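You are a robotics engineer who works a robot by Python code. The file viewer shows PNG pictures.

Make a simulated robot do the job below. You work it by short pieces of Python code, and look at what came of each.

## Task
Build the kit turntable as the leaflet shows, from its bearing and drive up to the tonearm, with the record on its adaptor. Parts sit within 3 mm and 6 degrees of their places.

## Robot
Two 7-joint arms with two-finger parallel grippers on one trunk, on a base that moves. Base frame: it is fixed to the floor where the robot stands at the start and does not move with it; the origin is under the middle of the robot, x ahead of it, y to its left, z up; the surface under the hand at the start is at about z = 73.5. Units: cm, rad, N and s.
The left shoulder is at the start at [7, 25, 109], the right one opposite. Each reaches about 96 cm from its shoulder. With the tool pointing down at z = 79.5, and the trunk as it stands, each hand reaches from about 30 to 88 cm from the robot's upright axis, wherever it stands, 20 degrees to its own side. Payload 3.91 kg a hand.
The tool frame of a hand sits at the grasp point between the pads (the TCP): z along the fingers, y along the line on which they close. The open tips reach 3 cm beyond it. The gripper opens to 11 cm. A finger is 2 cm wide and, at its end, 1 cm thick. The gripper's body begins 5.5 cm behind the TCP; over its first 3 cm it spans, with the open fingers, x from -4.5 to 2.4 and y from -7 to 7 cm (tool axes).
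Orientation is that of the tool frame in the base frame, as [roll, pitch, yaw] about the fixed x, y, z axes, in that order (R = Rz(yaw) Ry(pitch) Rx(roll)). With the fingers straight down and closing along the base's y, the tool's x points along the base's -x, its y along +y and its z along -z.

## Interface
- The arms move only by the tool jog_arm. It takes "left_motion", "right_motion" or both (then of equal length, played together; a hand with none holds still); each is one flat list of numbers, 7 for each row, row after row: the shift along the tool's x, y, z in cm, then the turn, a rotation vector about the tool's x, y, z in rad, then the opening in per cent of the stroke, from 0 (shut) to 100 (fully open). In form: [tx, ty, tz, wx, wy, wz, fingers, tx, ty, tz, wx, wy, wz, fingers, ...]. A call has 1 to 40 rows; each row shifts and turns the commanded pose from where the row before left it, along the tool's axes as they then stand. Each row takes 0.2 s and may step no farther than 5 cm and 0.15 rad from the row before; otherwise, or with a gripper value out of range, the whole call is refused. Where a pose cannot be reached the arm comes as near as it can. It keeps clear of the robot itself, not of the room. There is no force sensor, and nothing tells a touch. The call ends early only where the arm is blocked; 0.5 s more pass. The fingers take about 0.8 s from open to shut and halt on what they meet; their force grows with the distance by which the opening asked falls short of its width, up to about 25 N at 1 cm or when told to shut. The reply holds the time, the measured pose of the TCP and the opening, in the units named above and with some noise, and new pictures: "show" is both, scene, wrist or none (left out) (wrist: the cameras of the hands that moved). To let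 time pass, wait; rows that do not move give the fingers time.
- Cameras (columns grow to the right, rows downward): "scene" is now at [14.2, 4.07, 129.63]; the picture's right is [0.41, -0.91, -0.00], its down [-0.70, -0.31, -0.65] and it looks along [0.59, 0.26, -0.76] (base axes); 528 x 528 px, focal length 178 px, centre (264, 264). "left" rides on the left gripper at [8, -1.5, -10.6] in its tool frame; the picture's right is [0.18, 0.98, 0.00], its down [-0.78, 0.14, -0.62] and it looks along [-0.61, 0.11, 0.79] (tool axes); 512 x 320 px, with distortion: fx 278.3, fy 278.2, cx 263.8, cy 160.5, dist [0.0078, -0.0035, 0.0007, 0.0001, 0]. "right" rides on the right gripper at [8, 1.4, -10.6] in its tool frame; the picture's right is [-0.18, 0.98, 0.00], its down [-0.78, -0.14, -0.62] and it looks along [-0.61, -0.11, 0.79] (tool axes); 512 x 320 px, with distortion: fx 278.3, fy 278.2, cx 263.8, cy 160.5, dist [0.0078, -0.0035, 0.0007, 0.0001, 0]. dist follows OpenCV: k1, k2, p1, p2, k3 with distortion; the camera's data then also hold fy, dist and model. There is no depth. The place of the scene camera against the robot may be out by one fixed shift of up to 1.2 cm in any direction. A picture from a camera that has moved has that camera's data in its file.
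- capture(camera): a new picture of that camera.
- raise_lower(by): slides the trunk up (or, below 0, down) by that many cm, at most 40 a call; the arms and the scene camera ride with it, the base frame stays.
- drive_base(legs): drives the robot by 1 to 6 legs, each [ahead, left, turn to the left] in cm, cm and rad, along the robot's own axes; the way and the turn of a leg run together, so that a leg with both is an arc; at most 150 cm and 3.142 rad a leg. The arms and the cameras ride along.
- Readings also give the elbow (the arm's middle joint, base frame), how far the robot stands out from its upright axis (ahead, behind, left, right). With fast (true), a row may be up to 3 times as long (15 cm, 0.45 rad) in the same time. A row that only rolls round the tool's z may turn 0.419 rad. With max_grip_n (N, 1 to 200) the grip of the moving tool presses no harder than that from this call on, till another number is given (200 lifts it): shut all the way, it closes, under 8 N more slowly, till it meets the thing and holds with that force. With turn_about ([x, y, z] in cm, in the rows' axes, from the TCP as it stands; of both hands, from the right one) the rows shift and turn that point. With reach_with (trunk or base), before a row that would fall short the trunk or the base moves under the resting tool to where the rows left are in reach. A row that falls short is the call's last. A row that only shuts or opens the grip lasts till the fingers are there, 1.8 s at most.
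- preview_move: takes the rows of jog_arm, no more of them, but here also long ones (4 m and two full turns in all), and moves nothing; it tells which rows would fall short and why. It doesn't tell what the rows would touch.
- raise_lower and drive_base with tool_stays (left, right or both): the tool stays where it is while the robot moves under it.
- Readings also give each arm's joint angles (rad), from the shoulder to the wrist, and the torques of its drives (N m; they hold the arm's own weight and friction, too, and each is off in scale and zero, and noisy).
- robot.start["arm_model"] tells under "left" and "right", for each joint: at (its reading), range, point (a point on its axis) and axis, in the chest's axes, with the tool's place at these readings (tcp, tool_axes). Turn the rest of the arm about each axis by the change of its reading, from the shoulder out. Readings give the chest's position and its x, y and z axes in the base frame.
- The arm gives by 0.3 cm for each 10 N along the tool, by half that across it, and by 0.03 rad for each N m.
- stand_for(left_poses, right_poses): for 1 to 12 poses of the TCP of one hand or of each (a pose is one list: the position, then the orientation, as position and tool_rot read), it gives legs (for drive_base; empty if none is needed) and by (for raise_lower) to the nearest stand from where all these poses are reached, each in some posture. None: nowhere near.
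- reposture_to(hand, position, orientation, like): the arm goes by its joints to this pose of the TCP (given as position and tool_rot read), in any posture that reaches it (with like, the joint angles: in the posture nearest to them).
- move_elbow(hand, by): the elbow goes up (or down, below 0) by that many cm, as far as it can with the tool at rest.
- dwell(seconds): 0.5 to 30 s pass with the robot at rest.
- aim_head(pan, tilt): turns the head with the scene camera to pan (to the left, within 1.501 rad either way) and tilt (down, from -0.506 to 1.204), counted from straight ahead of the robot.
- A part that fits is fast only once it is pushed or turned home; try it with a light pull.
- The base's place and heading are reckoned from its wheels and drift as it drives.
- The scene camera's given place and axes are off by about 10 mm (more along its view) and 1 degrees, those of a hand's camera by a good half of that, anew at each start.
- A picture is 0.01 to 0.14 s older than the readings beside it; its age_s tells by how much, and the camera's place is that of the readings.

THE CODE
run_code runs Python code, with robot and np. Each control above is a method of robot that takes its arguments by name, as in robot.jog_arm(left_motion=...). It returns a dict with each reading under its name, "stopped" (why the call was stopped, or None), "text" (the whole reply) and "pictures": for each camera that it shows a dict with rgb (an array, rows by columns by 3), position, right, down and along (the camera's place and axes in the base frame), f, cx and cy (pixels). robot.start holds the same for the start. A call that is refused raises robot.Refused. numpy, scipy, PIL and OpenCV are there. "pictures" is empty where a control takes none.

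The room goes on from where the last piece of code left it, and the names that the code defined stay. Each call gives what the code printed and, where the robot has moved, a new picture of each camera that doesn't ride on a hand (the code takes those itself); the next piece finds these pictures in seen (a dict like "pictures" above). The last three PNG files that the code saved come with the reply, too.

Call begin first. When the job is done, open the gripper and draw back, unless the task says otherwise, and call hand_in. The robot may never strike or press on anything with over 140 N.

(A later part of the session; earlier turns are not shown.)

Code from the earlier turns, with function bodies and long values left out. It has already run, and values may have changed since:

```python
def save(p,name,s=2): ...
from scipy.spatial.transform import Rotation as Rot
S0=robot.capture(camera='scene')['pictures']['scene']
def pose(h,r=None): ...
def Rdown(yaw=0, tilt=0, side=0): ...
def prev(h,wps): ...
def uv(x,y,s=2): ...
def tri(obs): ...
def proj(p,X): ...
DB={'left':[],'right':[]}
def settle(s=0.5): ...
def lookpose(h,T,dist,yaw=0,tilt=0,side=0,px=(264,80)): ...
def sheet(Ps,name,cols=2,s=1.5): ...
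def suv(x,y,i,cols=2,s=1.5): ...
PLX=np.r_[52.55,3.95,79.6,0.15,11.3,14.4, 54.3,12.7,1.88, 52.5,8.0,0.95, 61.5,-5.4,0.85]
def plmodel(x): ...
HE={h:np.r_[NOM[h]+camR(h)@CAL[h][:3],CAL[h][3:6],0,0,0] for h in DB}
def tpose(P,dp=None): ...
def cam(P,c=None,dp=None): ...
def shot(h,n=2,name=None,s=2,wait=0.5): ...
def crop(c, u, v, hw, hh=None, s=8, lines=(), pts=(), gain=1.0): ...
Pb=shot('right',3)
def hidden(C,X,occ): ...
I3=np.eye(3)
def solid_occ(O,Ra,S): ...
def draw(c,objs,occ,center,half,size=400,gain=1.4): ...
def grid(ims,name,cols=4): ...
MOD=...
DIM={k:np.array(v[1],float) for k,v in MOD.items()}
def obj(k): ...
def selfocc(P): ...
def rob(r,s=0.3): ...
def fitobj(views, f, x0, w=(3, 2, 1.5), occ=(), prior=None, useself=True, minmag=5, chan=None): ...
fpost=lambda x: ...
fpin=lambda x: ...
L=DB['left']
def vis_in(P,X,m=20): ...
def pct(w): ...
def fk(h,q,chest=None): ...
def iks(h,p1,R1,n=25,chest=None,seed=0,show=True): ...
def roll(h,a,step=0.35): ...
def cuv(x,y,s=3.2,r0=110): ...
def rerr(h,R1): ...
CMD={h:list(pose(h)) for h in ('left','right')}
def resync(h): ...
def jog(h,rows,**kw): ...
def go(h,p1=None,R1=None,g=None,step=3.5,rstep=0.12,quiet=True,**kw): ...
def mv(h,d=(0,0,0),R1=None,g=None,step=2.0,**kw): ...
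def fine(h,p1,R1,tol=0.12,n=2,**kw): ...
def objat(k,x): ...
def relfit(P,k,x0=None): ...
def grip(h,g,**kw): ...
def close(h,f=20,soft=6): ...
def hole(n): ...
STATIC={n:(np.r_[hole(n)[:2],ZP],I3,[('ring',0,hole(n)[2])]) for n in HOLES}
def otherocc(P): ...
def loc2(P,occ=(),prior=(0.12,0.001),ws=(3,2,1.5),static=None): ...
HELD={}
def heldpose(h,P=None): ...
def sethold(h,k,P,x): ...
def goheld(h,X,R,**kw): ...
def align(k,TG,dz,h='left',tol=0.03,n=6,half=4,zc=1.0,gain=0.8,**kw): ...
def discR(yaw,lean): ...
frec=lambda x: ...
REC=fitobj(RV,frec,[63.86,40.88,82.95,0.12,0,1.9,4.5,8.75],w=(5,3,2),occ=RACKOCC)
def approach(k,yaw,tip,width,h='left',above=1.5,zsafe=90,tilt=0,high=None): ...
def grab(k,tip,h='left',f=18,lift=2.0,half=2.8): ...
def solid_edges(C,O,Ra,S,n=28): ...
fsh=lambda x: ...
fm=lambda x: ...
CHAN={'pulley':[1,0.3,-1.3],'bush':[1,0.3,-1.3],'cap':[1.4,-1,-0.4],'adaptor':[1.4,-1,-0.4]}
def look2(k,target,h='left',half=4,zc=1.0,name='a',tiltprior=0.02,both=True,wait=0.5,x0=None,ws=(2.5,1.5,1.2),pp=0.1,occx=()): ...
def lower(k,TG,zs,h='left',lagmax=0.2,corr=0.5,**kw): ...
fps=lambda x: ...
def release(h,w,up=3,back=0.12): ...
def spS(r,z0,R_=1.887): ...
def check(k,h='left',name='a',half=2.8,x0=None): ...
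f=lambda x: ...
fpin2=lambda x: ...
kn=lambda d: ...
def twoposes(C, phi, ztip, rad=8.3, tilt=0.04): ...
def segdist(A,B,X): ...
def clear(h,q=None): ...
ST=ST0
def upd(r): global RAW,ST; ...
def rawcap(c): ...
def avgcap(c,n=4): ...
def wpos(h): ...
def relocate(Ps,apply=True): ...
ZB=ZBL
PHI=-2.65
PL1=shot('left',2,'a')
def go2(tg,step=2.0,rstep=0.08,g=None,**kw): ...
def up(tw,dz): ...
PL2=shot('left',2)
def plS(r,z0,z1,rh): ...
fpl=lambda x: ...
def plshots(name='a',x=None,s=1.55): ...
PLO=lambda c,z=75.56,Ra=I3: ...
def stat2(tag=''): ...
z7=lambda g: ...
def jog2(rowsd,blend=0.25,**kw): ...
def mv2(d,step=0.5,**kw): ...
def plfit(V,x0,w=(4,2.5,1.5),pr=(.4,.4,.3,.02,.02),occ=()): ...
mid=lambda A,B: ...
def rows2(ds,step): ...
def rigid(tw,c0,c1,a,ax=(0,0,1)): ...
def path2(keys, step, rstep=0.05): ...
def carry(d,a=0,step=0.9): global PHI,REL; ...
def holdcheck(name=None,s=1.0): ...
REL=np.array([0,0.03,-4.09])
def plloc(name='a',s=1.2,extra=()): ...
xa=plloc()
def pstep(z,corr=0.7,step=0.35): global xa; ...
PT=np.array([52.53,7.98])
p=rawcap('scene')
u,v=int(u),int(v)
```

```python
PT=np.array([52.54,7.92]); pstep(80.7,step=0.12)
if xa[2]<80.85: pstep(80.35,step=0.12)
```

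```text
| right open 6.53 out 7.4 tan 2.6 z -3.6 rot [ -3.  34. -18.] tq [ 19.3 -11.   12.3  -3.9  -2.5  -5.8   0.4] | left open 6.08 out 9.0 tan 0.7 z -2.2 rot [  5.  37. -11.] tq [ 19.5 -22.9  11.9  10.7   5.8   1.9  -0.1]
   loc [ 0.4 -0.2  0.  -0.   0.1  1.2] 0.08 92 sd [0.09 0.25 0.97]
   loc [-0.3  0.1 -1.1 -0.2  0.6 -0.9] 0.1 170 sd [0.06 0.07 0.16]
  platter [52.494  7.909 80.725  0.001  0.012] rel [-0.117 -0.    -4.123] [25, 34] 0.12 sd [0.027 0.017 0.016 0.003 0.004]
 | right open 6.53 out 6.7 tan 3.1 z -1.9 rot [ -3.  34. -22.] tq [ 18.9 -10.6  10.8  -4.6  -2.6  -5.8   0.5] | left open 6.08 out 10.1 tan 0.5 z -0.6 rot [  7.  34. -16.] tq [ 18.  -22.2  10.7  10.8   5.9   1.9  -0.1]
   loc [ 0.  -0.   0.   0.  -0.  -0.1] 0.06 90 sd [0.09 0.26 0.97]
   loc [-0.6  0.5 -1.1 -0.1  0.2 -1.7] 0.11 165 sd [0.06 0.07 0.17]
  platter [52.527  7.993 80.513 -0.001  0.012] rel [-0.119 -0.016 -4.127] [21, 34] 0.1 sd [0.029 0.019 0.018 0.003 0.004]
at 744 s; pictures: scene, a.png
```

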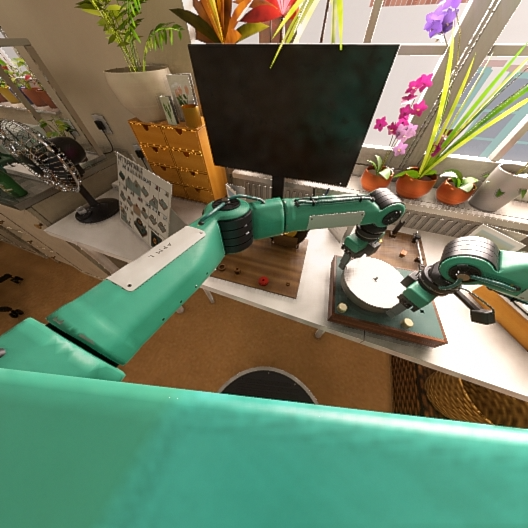

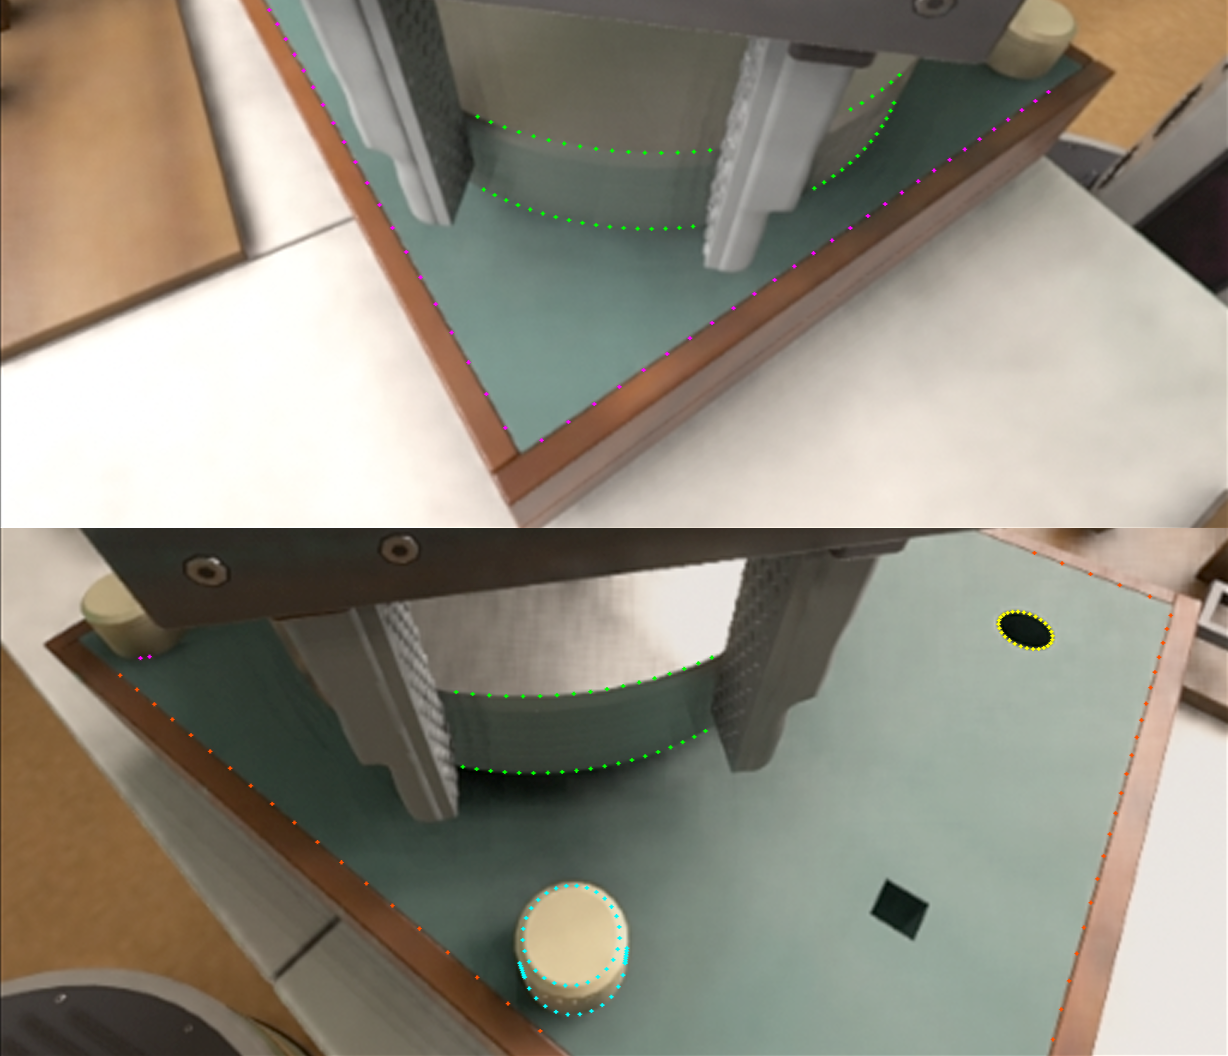

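```python
meas={h:(wpos(h)[0],pose(h)[1]) for h in CMD}; op={h:ST[h+'_opening'] for h in CMD}
jog2({h:z7(pct(op[h]-0.2)) for h in CMD},blend=0); stat2('hold')
for fr in (0.4,0.75,1.0):
    tg={h:(CMD[h][0]+(meas[h][0]-CMD[h][0])*fr,CMD[h][1]@Rot.from_rotvec(fr*Rot.from_matrix(CMD[h][1].T@meas[h][1]).as_rotvec()).as_matrix()) for h in CMD}
    go2(tg,step=0.1,rstep=0.004,blend=0); stat2('ease')
jog2({h:z7(pct(9.5)) for h in CMD},blend=0); stat2('open')
u=np.array([np.cos(PHI),np.sin(PHI),0])
go2({'right':(CMD['right'][0]+0.4*u+[0,0,1],CMD['right'][1]),'left':(CMD['left'][0]-0.4*u+[0,0,1],CMD['left'][1])},step=0.3)
mv2([0,0,9],step=1.5,g=100)
A=shot('left',2); B=shot('right',2,wait=0)
for k in ['motor','idler','post','cap','bush','spindle']: STATIC.pop(k,None)
x0=np.r_[52.53,7.99,80.5,0,0]
for P in (A,B): loc2(P,[('c',x0[:3],I3,-0.1,3.5,9.25)]); print((P['dp']*[10,10,10,1e3,1e3,1e3]).round(1),P['res'],P['n'])
xa,ob=plfit([A,B],x0); print(xa,fitobj.info)
grid([draw(cam(P),[ob,STATIC['knobA'],STATIC['knobB']],selfocc(P),[52.5,8,83],12,800) for P in (A,B)],'a',2)
```

```text
hold | right open 6.53 out 6.7 tan 3.2 z -1.9 rot [ -2.  34. -22.] tq [ 19.1 -11.   11.1  -4.4  -2.6  -5.7   0.5] | left open 6.08 out 10.2 tan 0.7 z -0.6 rot [  6.  35. -17.] tq [ 17.6 -22.6  11.7  11.4   5.9   1.7  -0.1]
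ease | right open 6.53 out 4.9 tan 2.6 z -2.1 rot [ -2.  18. -16.] tq [16.8 -8.4  8.4 -3.7 -2.3 -3.7  0.4] | left open 6.08 out 5.8 tan 0.5 z -0.5 rot [  2.  19. -13.] tq [ 19.8 -15.5   9.6   8.4   4.3   0.9  -0.2]
ease | right open 6.48 out 2.1 tan 3.4 z -1.6 rot [-2.  4. -8.] tq [13.9 -6.2  5.6 -1.6 -1.  -1.9  0. ] | left open 6.07 out 1.6 tan -0.1 z -1.2 rot [ 3. 14. -7.] tq [24.6 -9.  10.2  4.8  2.1  0.6 -0. ]
ease | right open 6.43 out 1.1 tan 3.1 z -0.6 rot [-3. -3. -5.] tq [13.6 -5.4  6.  -1.  -1.  -1.3  0. ] | left open 5.98 out -1.1 tan 0.6 z -2.2 rot [ 5. 12. -4.] tq [24.  -7.   9.4  4.4  1.4  0.5 -0. ]
open | right open 9.48 out -2.5 tan 3.0 z -1.3 rot [ 2. -4. -7.] tq [12.7 -4.1  3.5 -0.1 -0.2 -0.1 -0.1] | left open 9.52 out -0.6 tan 0.1 z -2.0 rot [ 3.  1. -4.] tq [26.2 -1.8  8.8  1.3  0.1 -0.1  0. ]
[-0.7  0.1 -0.   0.   0.1  1. ] 0.06368973692303707 115
[-0.8  0.1  0.1 -0.1 -0.1 -0.4] 0.09798692821216182 161
[52.667  7.879 80.524  0.013  0.013] {'med': 0.13561174702863305, 'n': [88, 111], 'sd': array([0.011, 0.012, 0.014, 0.003, 0.002])}
at 759 s; pictures: scene, a.png
```

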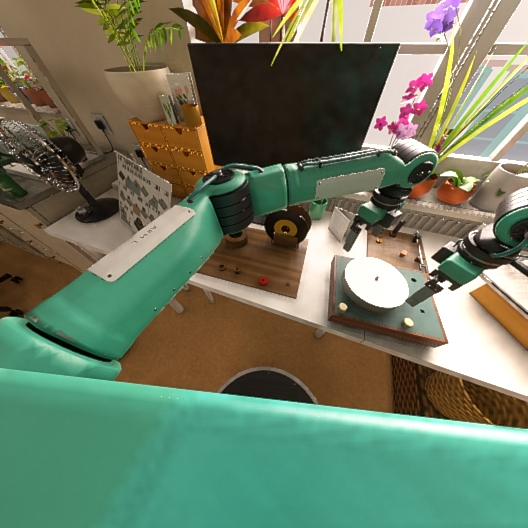

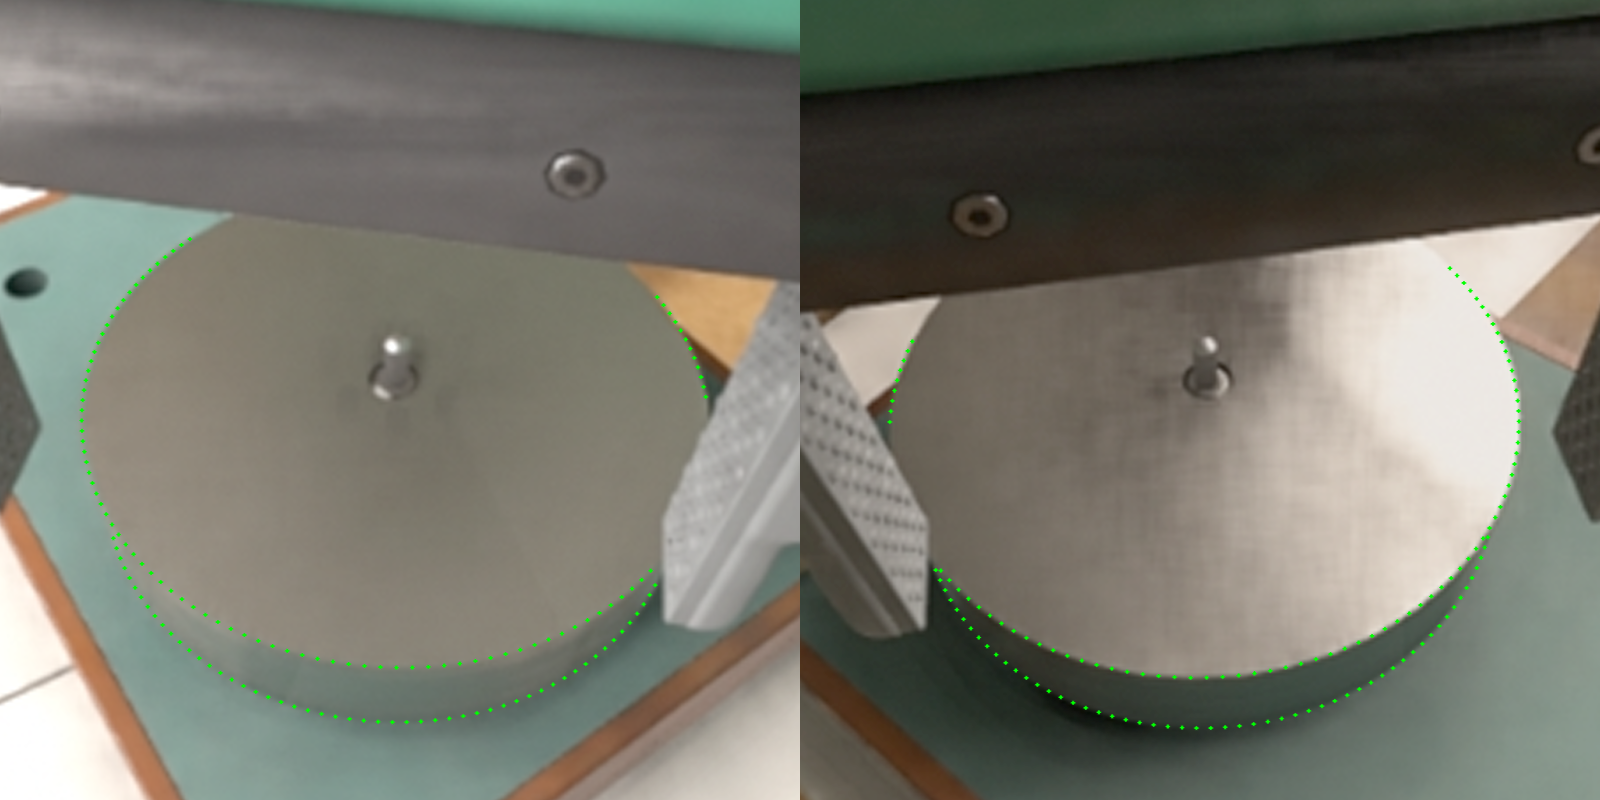

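```python
go('left',[56,30,102],Rdown(-1.8))
Ps=[]
for yaw,T in [(0.8,[52.5,6,83]),(0.0,[52.5,6,83])]:
    go('right',*lookpose('right',T,30,yaw,0.0)); Ps.append(shot('right',2))
    loc2(Ps[-1],[('c',xa[:3],I3,-0.1,3.5,9.25)]); print((Ps[-1]['dp']*[10,10,10,1e3,1e3,1e3]).round(1),Ps[-1]['res'],Ps[-1]['n'])
xa,ob=plfit(Ps+[A,B],xa); print('platter',xa,'top centre',xa[:3]+ob[1][:,2]*3.4)
fsp=lambda x:(np.r_[x[:2],83.93],ob[1],[('cyl_s',0.1,1.65,0.355),('far',x[2],0.27,5)])
xs=fitobj(Ps+[A,B],fsp,[52.68,7.85,1.85],w=(2,1.5,1.2)); print('pin',xs,fitobj.info)
ims=[draw(cam(P),[ob,fsp(xs)],selfocc(P),[52.6,7.9,84.5],2.5,400) for P in Ps+[A,B]]
MV=[]
for T,d,yaw,tilt in [([66,41,86],30,-1.42,0.0),([66,41,86],30,-2.0,0.0),([66,41,86],30,-0.9,0.1)]:
    p,R=lookpose('left',T,d,yaw,tilt); print(p); go('left',p,R); MV.append(shot('left',2))
grid(ims,'a'); sheet(MV,'b')
```

```text
[-0.   0.  -0.7  0.1 -0.1 -0. ] 0.07859090129027589 166
[-0.9 -0.1  0.3 -0.3  0.1 -1.2] 0.08242347091671813 153
platter [52.669  7.883 80.566  0.015  0.009] top centre [52.699  7.833 83.966]
pin [52.618  7.862  1.681] {'med': 0.34094844143429637, 'n': [16, 14, 12, 13], 'sd': array([0.021, 0.018, 0.055])}
[ 65.07   43.835 103.262]
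[ 66.776  43.881 103.262]
[ 62.722  44.337 102.882]
at 771 s; pictures: scene, a.png, b.png
```

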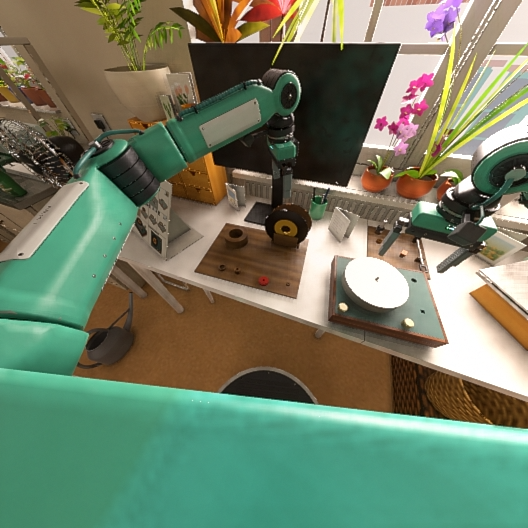

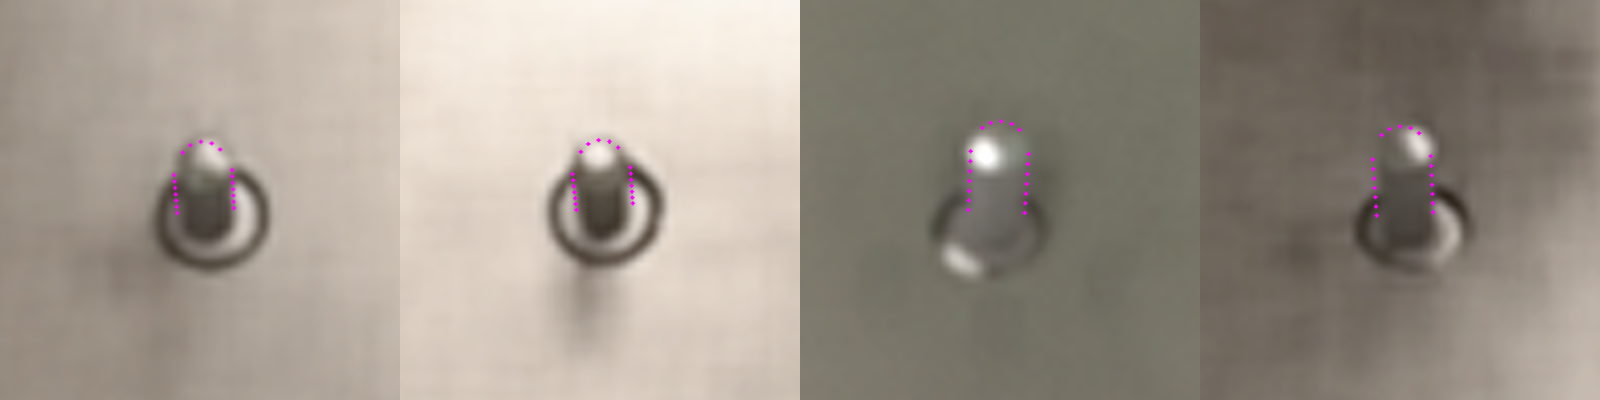

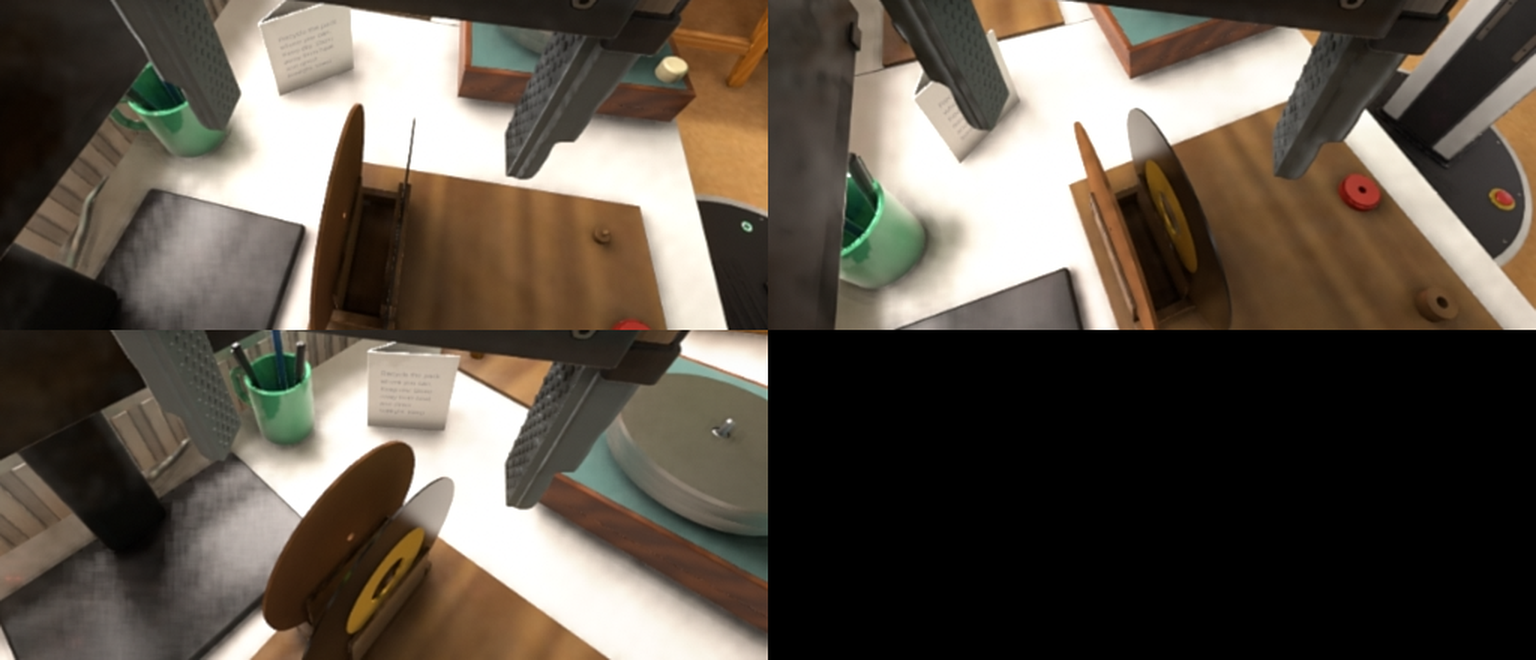

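```python
Sc=rawcap('scene')
for a,b in [((852,553),(349,186)),((884,172),(401,43)),((372,172),(181,43))]: print(tri([(S0,a[0]/3,a[1]/3),(Sc,*b)]))
print(tri([(cam(MV[0]),*suv(344,214,0)),(cam(MV[2]),*suv(350,538,2)),(cam(PL1),*uv(175,352)),(cam(Pb),*cuv(1292,139))]))
def mat_S(r,t,rh): return [('occ',-t,0,r),('ring',0,r,70),('ring',-t,r,70),('ring',0,rh,12),('ring',-t,rh,12)]
def disc_S(r,t,rh): return [('occ',-t/2,t/2,r),('ring',t/2,r,70),('ring',-t/2,r,70)]
fmat=lambda x:(x[:3],discR(x[3],x[4]),disc_S(x[5],x[6],0.42))
ro=[('c',REC[:3].copy(),discR(REC[3],0),-0.3,0.1,8.9),('b',np.array([63.67,40.9,ZB]),Rot.from_euler('z',0.146).as_matrix(),[-0.7,-5.6,0],[5.3,5.6,5.6])]
MM=MV+[PL1,PL2,L[2],L[3],DB['right'][22]]
MAT=fitobj(MM,fmat,[67.75,41.45,83.05,0.146,0,8.8,0.3],w=(5,3,2,1.5),occ=ro,prior=[.5,.5,.3,.03,.03,.2,.05]); print(MAT,fitobj.info)
grid([draw(cam(P),[fmat(MAT)],ro+selfocc(P),MAT[:3]+[0,0,2],10) for P in MM],'a')
```

```text
(array([82.199, 25.377, 95.937]), array([0.21, 0.21]))
(array([ 84.198,  26.116, 129.164]), array([0.11, 0.11]))
(array([ 87.862,  95.259, 128.884]), array([0.07, 0.07]))
(array([68.034, 41.185, 82.729]), array([0.078, 0.245, 0.273, 0.153]))
[68.159 41.126 82.828  0.134 -0.001  8.588  0.029] {'med': 0.30125856993137146, 'n': [61, 59, 73, 70, 28, 6, 32, 67], 'sd': array([0.007, 0.008, 0.013, 0.001, 0.001, 0.008, 0.008])}
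at 771 s; pictures: a.png
```

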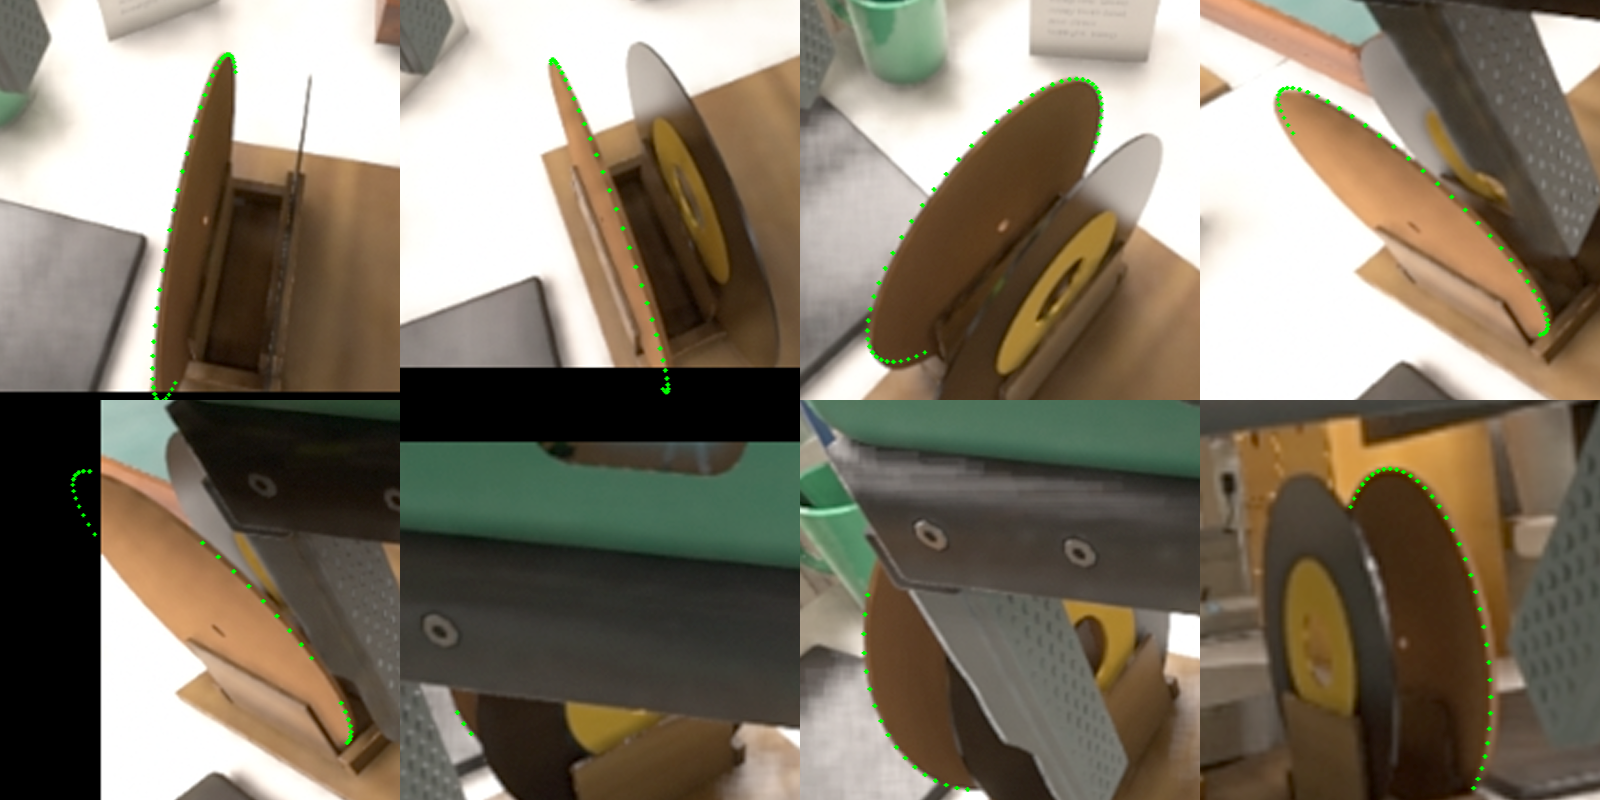

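```python
RG=Rdown(0.14-np.pi/2)
MC=np.array([68.15,41.2,82.87]); MR_=8.67
go('left',MC+[0,0,MR_+3+5],RG,g=pct(2.6)); go('left',MC+[0,0,MR_+3+0.8],RG,step=1)
def disccheck(C,r,t,h='left',occ=(),name='a',pr=(.25,.2,.2,.01,.02),yaw=0.14):
    P=shot(h,2); f=lambda x:(x[:3],discR(x[3],x[4]),[('occ',-t/2,t/2,r),('ring',t/2,r,160),('ring',-t/2,r,160)])
    x=fitobj([P],f,np.r_[C,yaw,0],w=(3,2,1.5),occ=list(occ),prior=pr); tp,tR=tpose(P)
    top=x[:3]+f(x)[1][:,0]*r
    print('disc',x,'top in tool',tR.T@(top-tp),'centre in tool',tR.T@(x[:3]-tp),fitobj.info['n'],round(fitobj.info['med'],2),'open',P['open'])
    c=cam(P); X,T=solid_edges(c['position'],*f(x)); u,v=proj(c,tp+3*tR[:,2])[0]
    save(crop(c,u,100,90,100,4.5,pts=[X[~hidden(c['position'],X,solid_occ(*f(x))+selfocc(P)+list(occ))][::2]],gain=1.4),name+'.png',1)
    disccheck.P=P
    return x
x=disccheck(MC,MR_,0.3,occ=ro)
```

```text
disc [68.197 41.28  82.709  0.153 -0.006] top in tool [ 0.134 -0.094  4.02 ] centre in tool [ 0.066 -0.064 12.689] [117] 0.08 open 5.0
at 777 s; pictures: scene, a.png
```

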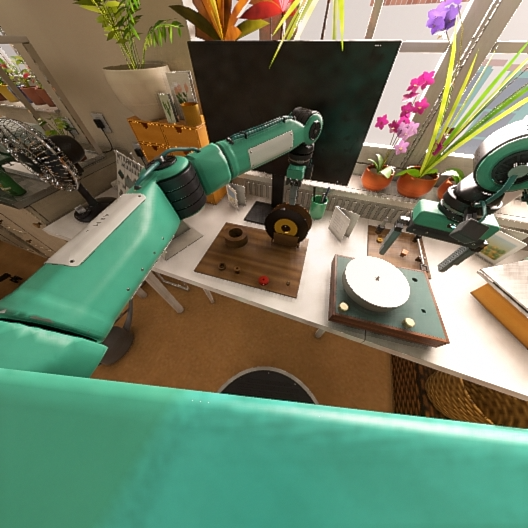

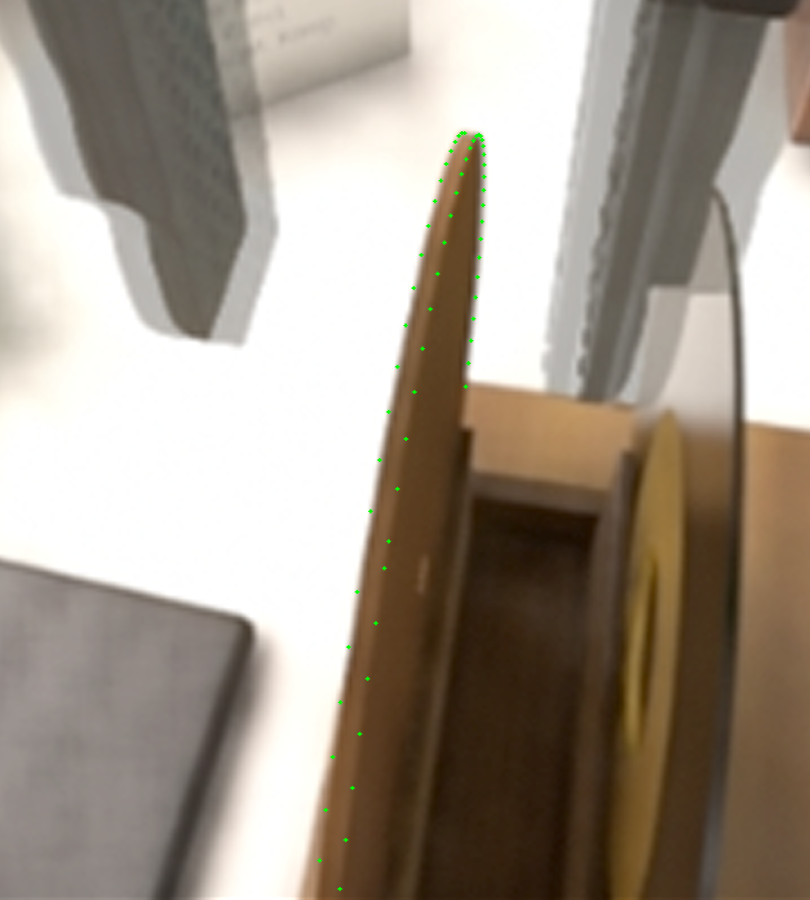

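```python
settle(1.5); print(ST['left_opening'])
RG=Rdown(0.147-np.pi/2)
mv('left',RG@[0.1,-0.09,0]+[0,0,-2.6],RG,step=0.5)
x=disccheck(x[:3],MR_,0.3,occ=ro,yaw=0.15); tp,tR=tpose(disccheck.P)
e=(tR.T@(x[:3]+[0,0,8]-tp))[1]
if abs(e)>0.06: mv('left',tR[:,1]*e*0.8)
grip('left',pct(0.8),max_grip_n=6); settle(1.0)
close('left',25,soft=6); settle(0.5)
x=disccheck(x[:3],MR_,0.3,occ=ro,yaw=0.15)
```

```text
2.63
disc [68.248 41.023 83.     0.143  0.01 ] top in tool [-0.221  0.222  1.132] centre in tool [-0.247  0.14   9.802] [72] 0.1 open 2.63
closed 0.29 0.29
disc [68.182 41.019 82.97   0.147 -0.007] top in tool [-0.245 -0.052  1.114] centre in tool [-0.297  0.023  9.784] [41] 0.12 open 0.29
at 786 s; pictures: scene, a.png
```

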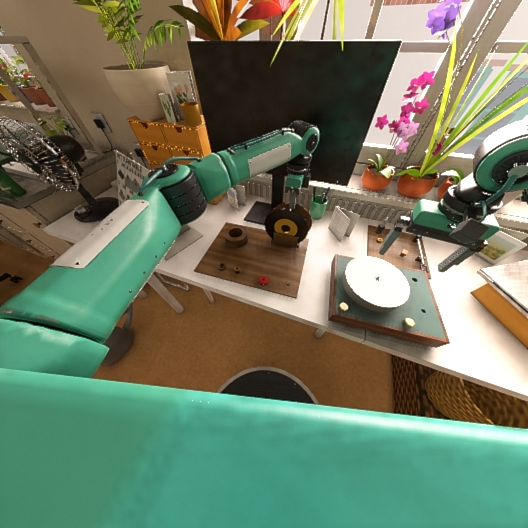

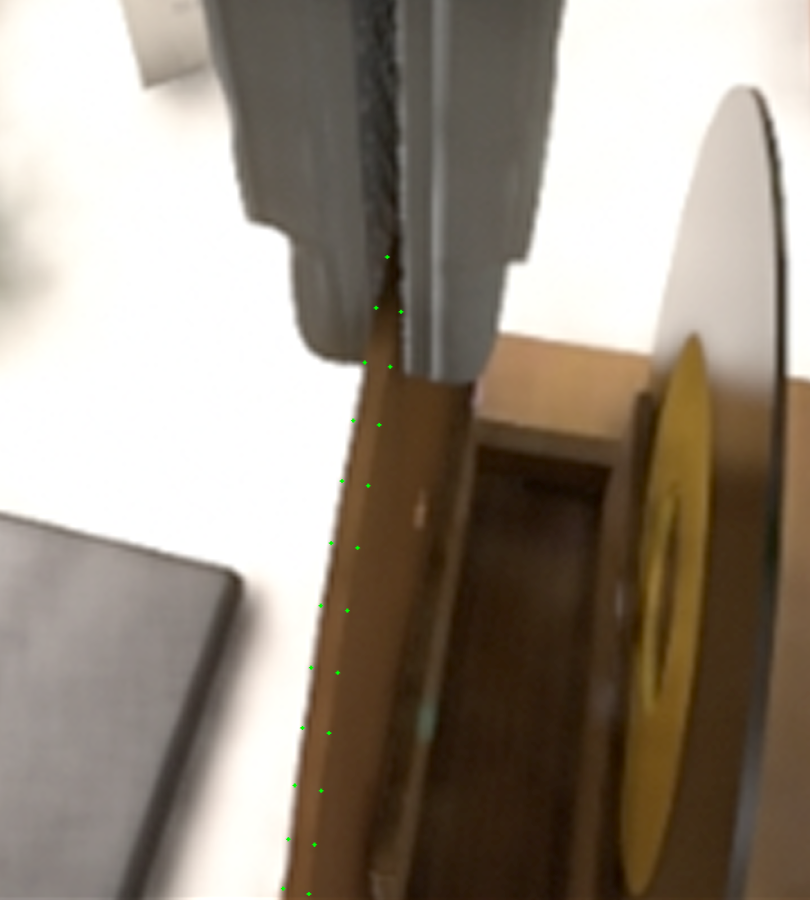

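```python
HELD['left']=('mat',np.array([-0.1,0,9.95]),None)
mv('left',[0,0,2],step=0.4); mv('left',[0,0,4.5],step=0.8,blend=0.25); mv('left',[0,0,5.5],step=1.5,blend=0.25)
P=shot('left',2,'a',1.5); print(ST['left_opening'],ST['left_joint angles'])
RO=lookpose('right',[52.6,7,84.5],28,0.9,0.3); print(RO[0],RO[0]+RO[1]@HE['right'][:3]); go('right',*RO)
Ry90=Rot.from_rotvec(RG[:,1]*-np.pi/2).as_matrix()@RG; print(Ry90)
RH=Rdown(0.18,0,-np.pi/2); print(RH)
CT=np.array([52.62,7.86,83.95])
p0=CMD['left'][0]
prev('left',[(p0,Ry90),(np.array([52,42,102]),Ry90),(np.array([48,38,98]),RH),(CT+[0,0,6]-RH@HELD['left'][1],RH),(CT+[0,0,0.8]-RH@HELD['left'][1],RH)])
iks('left',CT+[0,0,0.8]-RH@HELD['left'][1],RH,8);
```

```text
0.29 [1.714, -0.07, -1.368, 0.726, 1.518, -1.805, -0.972]
[48.121  2.035 98.56 ] [ 39.962  -6.08  107.144]
[[-0.     0.989  0.146]
 [ 0.     0.146 -0.989]
 [-1.    -0.    -0.   ]]
[[-0.984 -0.     0.179]
 [-0.179  0.    -0.984]
 [ 0.    -1.    -0.   ]]
every row is in reach
   [ 0.6   0.11 -0.92  1.57  1.86 -0.82  0.37] margin 0.51 elbow [17. 56. 77.]
   [ 0.52  0.05 -0.82  1.57 -1.39  0.91 -2.74] margin 0.26 elbow [16. 53. 75.]
   [ 1.34  0.22 -1.92  1.57  0.63  0.5   2.21] margin 0.63 elbow [29. 65. 99.]
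at 794 s; pictures: scene, a.png
```

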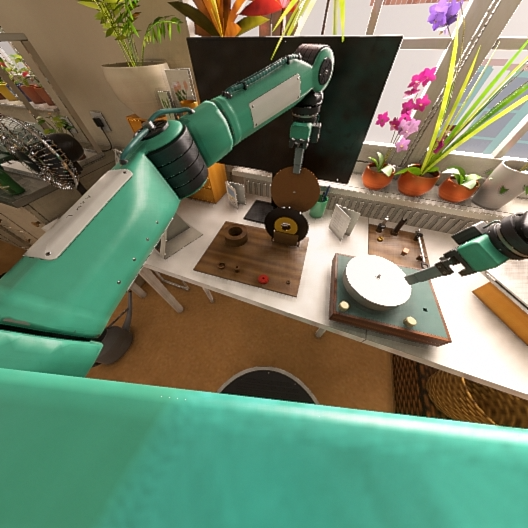

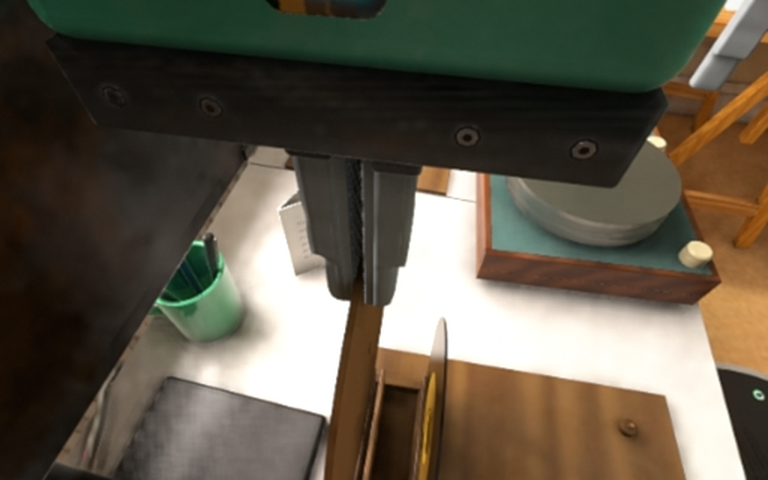

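```python
def rep(h='left'): print(pose(h)[0].round(1),'elbow',np.round(ST[h+'_elbow'],0),ST[h+'_joint angles'],'leaflet',np.round(clear(h),1),'open',ST[h+'_opening'])
go('left',p0,Ry90,rstep=0.09); rep()
go('left',[52,38,102],Ry90,step=2); rep()
go('left',[48,36,97],RH,step=2,rstep=0.09); rep()
```

```text
[ 68.1  41.2 104.8] elbow [29. 62. 94.] [1.155, 0.119, -0.641, 0.939, 2.157, -1.342, -1.225] leaflet [16.9 23.6] open 0.29
[ 52.   37.9 101.8] elbow [18. 68. 85.] [0.827, 0.377, -0.658, 1.682, 2.112, -1.089, -0.979] leaflet [19.7 24.1] open 0.29
[48.  36.1 97.1] elbow [14. 75. 88.] [0.883, 0.581, -0.972, 1.822, 2.335, -0.791, 0.396] leaflet [20.4 26.2] open 0.29
at 804 s; pictures: scene
```

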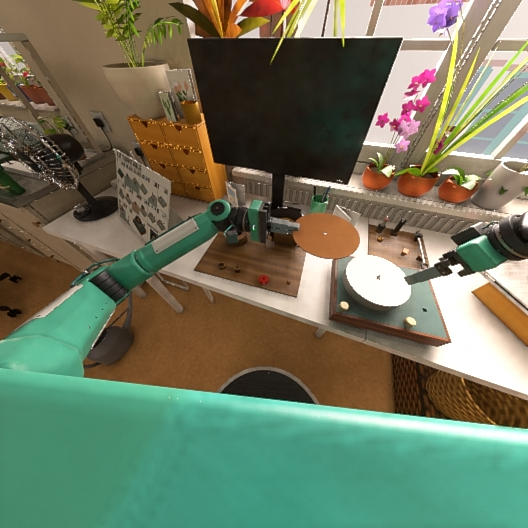

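```python
r=upd(robot.move_elbow(hand='left',by=10)); rep()
go('left',[49,30,91],RH,step=2); rep()
goheld('left',CT+[0,0,5],RH,step=2); rep()
A=shot('left',2); B=shot('right',2,wait=0)
save(np.vstack([A['rgb'][::-1,::-1][90:],B['rgb'][::-1,::-1][90:]]),'a.png',2.8)
```

```text
[48.  36.  97.1] elbow [16. 79. 97.] [1.206, 0.684, -1.405, 1.822, 2.85, -0.63, -0.002] leaflet [19.8 28.6] open 0.29
[49.  30.1 91. ] elbow [18. 73. 89.] [0.951, 0.513, -1.23, 1.749, 2.492, -0.632, 0.152] leaflet [20.8 24.6] open 0.29
[50.6 17.5 88.9] elbow [23. 65. 86.] [0.937, 0.25, -1.306, 1.639, 2.323, -0.485, 0.232] leaflet [23.8 23.8] open 0.29
at 810 s; pictures: scene, a.png
```

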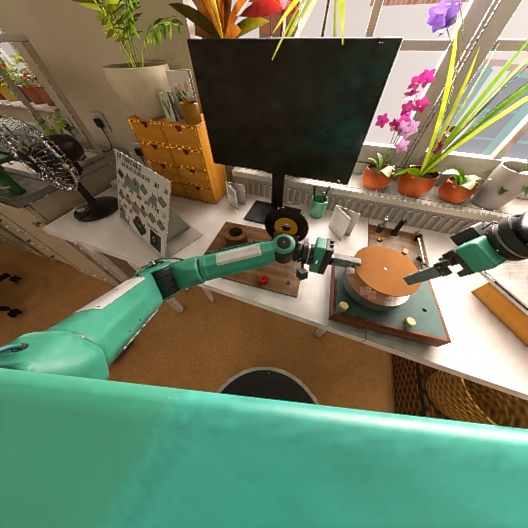

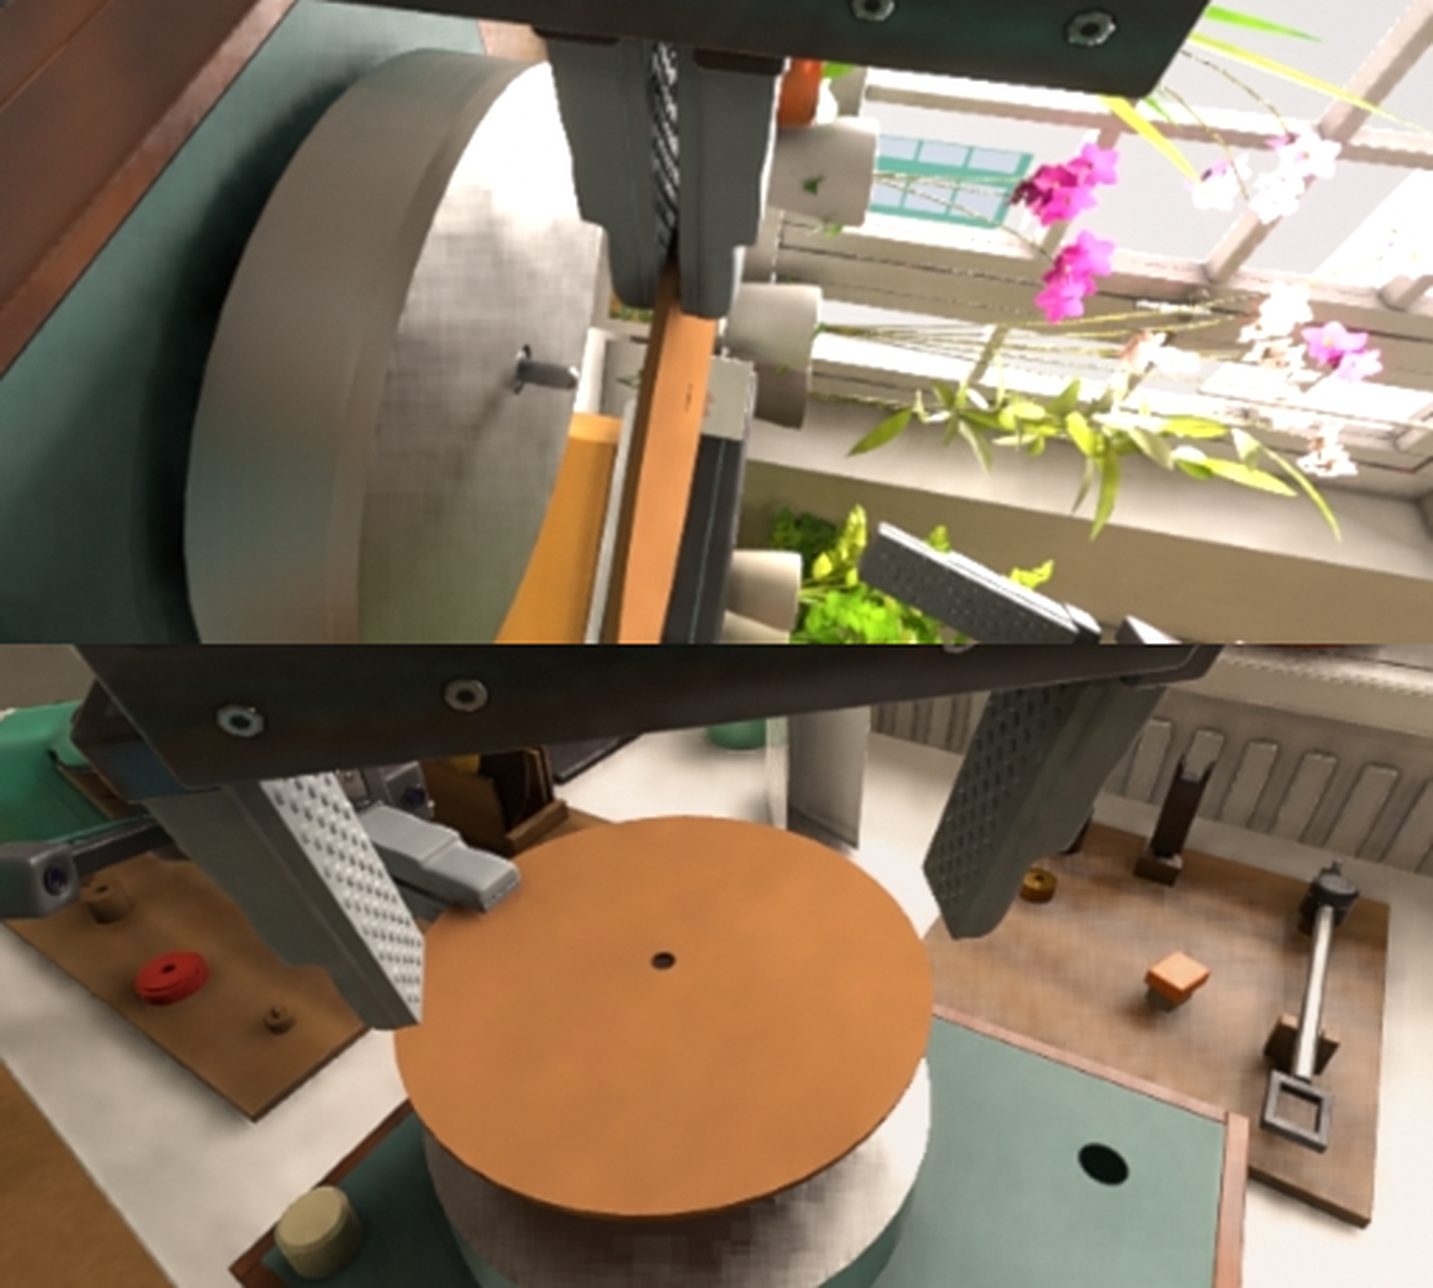

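```python
import inspect
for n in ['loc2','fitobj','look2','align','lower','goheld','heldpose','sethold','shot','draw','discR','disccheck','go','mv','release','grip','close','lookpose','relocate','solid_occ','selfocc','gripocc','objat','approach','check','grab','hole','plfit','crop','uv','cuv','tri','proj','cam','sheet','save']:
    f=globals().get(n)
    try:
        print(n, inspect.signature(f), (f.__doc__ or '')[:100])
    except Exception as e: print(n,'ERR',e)
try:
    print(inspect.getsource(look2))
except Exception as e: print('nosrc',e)
print(MOD.keys(), DIM, CHAN)
print(HELD)
rep('left'); rep('right')
```

```text
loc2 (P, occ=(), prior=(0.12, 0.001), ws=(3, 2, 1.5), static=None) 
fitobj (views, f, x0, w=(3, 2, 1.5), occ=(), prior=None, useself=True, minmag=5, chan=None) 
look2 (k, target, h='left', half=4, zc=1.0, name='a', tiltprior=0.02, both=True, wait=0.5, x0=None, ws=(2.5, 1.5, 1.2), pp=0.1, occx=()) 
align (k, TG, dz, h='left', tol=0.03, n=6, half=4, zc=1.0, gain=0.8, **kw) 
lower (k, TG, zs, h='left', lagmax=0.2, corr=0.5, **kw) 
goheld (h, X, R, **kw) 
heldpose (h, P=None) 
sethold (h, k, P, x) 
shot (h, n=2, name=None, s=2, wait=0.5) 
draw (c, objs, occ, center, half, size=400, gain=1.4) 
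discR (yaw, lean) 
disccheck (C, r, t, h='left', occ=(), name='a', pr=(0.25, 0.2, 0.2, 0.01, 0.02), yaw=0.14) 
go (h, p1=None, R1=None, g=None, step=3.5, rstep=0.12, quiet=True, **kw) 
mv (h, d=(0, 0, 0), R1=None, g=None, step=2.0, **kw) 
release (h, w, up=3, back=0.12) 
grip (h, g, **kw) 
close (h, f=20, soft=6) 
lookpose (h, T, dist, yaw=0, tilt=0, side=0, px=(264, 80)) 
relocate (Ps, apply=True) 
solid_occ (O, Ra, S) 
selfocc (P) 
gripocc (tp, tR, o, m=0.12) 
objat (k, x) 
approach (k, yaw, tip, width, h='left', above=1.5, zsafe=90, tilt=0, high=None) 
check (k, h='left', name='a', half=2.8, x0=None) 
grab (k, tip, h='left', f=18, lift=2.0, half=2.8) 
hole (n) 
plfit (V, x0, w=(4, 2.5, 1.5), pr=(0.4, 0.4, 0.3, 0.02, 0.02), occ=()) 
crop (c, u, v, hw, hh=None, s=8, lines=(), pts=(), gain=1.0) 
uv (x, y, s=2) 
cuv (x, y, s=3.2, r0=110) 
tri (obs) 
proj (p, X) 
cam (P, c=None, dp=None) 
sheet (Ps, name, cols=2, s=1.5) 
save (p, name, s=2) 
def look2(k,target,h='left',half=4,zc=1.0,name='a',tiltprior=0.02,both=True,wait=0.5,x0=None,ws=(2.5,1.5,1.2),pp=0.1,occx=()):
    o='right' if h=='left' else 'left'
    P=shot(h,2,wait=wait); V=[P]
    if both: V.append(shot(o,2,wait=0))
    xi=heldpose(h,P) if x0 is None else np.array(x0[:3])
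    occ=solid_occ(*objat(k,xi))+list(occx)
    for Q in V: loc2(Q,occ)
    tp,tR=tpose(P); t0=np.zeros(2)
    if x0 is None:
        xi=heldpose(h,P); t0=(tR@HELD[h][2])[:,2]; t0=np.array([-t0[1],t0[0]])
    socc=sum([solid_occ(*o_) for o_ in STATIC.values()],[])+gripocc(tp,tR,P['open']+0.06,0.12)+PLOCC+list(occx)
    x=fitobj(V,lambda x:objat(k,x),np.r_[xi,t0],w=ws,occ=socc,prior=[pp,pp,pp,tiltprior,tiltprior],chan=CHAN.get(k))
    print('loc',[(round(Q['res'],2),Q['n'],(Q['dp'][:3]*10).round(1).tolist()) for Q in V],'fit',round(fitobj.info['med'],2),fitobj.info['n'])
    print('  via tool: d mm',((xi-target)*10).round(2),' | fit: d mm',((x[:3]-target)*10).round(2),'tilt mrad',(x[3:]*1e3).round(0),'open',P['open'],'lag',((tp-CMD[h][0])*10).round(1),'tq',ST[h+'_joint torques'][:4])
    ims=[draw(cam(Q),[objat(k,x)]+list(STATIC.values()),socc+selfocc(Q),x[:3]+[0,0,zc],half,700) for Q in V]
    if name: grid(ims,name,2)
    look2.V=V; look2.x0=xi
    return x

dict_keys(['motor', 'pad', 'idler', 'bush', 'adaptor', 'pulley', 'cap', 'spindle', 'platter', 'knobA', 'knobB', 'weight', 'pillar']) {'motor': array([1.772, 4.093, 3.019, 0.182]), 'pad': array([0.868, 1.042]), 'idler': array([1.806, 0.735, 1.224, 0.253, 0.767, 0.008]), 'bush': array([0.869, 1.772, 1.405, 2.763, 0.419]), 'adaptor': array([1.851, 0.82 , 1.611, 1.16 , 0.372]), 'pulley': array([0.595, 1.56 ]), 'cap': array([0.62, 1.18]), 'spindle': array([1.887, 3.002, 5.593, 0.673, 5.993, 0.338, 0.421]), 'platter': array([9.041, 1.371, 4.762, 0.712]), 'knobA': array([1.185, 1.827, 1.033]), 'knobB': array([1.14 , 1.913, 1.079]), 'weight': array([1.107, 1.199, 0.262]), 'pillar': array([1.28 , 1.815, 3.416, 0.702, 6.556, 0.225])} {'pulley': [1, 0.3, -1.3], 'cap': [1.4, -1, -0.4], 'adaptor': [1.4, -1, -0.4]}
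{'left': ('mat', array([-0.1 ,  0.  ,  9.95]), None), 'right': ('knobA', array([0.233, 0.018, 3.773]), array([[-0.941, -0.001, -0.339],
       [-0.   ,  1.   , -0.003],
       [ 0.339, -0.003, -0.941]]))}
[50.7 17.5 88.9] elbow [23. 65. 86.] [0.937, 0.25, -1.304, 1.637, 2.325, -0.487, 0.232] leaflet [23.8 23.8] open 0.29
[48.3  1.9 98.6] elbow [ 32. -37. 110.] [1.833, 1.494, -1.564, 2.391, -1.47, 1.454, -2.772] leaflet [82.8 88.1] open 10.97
at 810 s; pictures: none, as the robot has not moved
```

```python
for k in ['adaptor','weight','pillar','platter']: print(k,MOD[k][0](DIM[k]))
```

```text
adaptor [('cyl', 0, np.float64(0.819658712359242), np.float64(1.8507547051654254)), ('cyl_t', np.float64(0.819658712359242), np.float64(1.1600221399239663), np.float64(1.611443081284747)), ('ring', np.float64(1.1600221399239663), np.float64(0.37164745847530495))]
weight [('cyl', 0, np.float64(1.1986427178032002), np.float64(1.106769748376873)), ('ring', np.float64(1.1986427178032002), np.float64(0.2622364659100945))]
pillar [('cyl', np.float64(1.8151645484398289), np.float64(3.4158599228353386), np.float64(1.2801702629776175)), ('cyl_s', np.float64(3.4158599228353386), np.float64(6.5564013217850805), np.float64(0.7015934609763084)), ('cyl_s', np.float64(6.5564013217850805), np.float64(7.656401321785081), np.float64(0.22456205012016406))]
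platter [('cyl', np.float64(1.3712192665202132), np.float64(4.761655772469321), np.float64(9.041304676881046)), ('ring', np.float64(4.761655772469321), np.float64(0.7124614983736071))]
at 810 s; pictures: none, as the robot has not moved
```

```python
A=shot('left',2); B=shot('right',2)
sheet([A,B],'a',cols=1,s=2.2)
```

```text
at 811 s; pictures: scene, a.png
```

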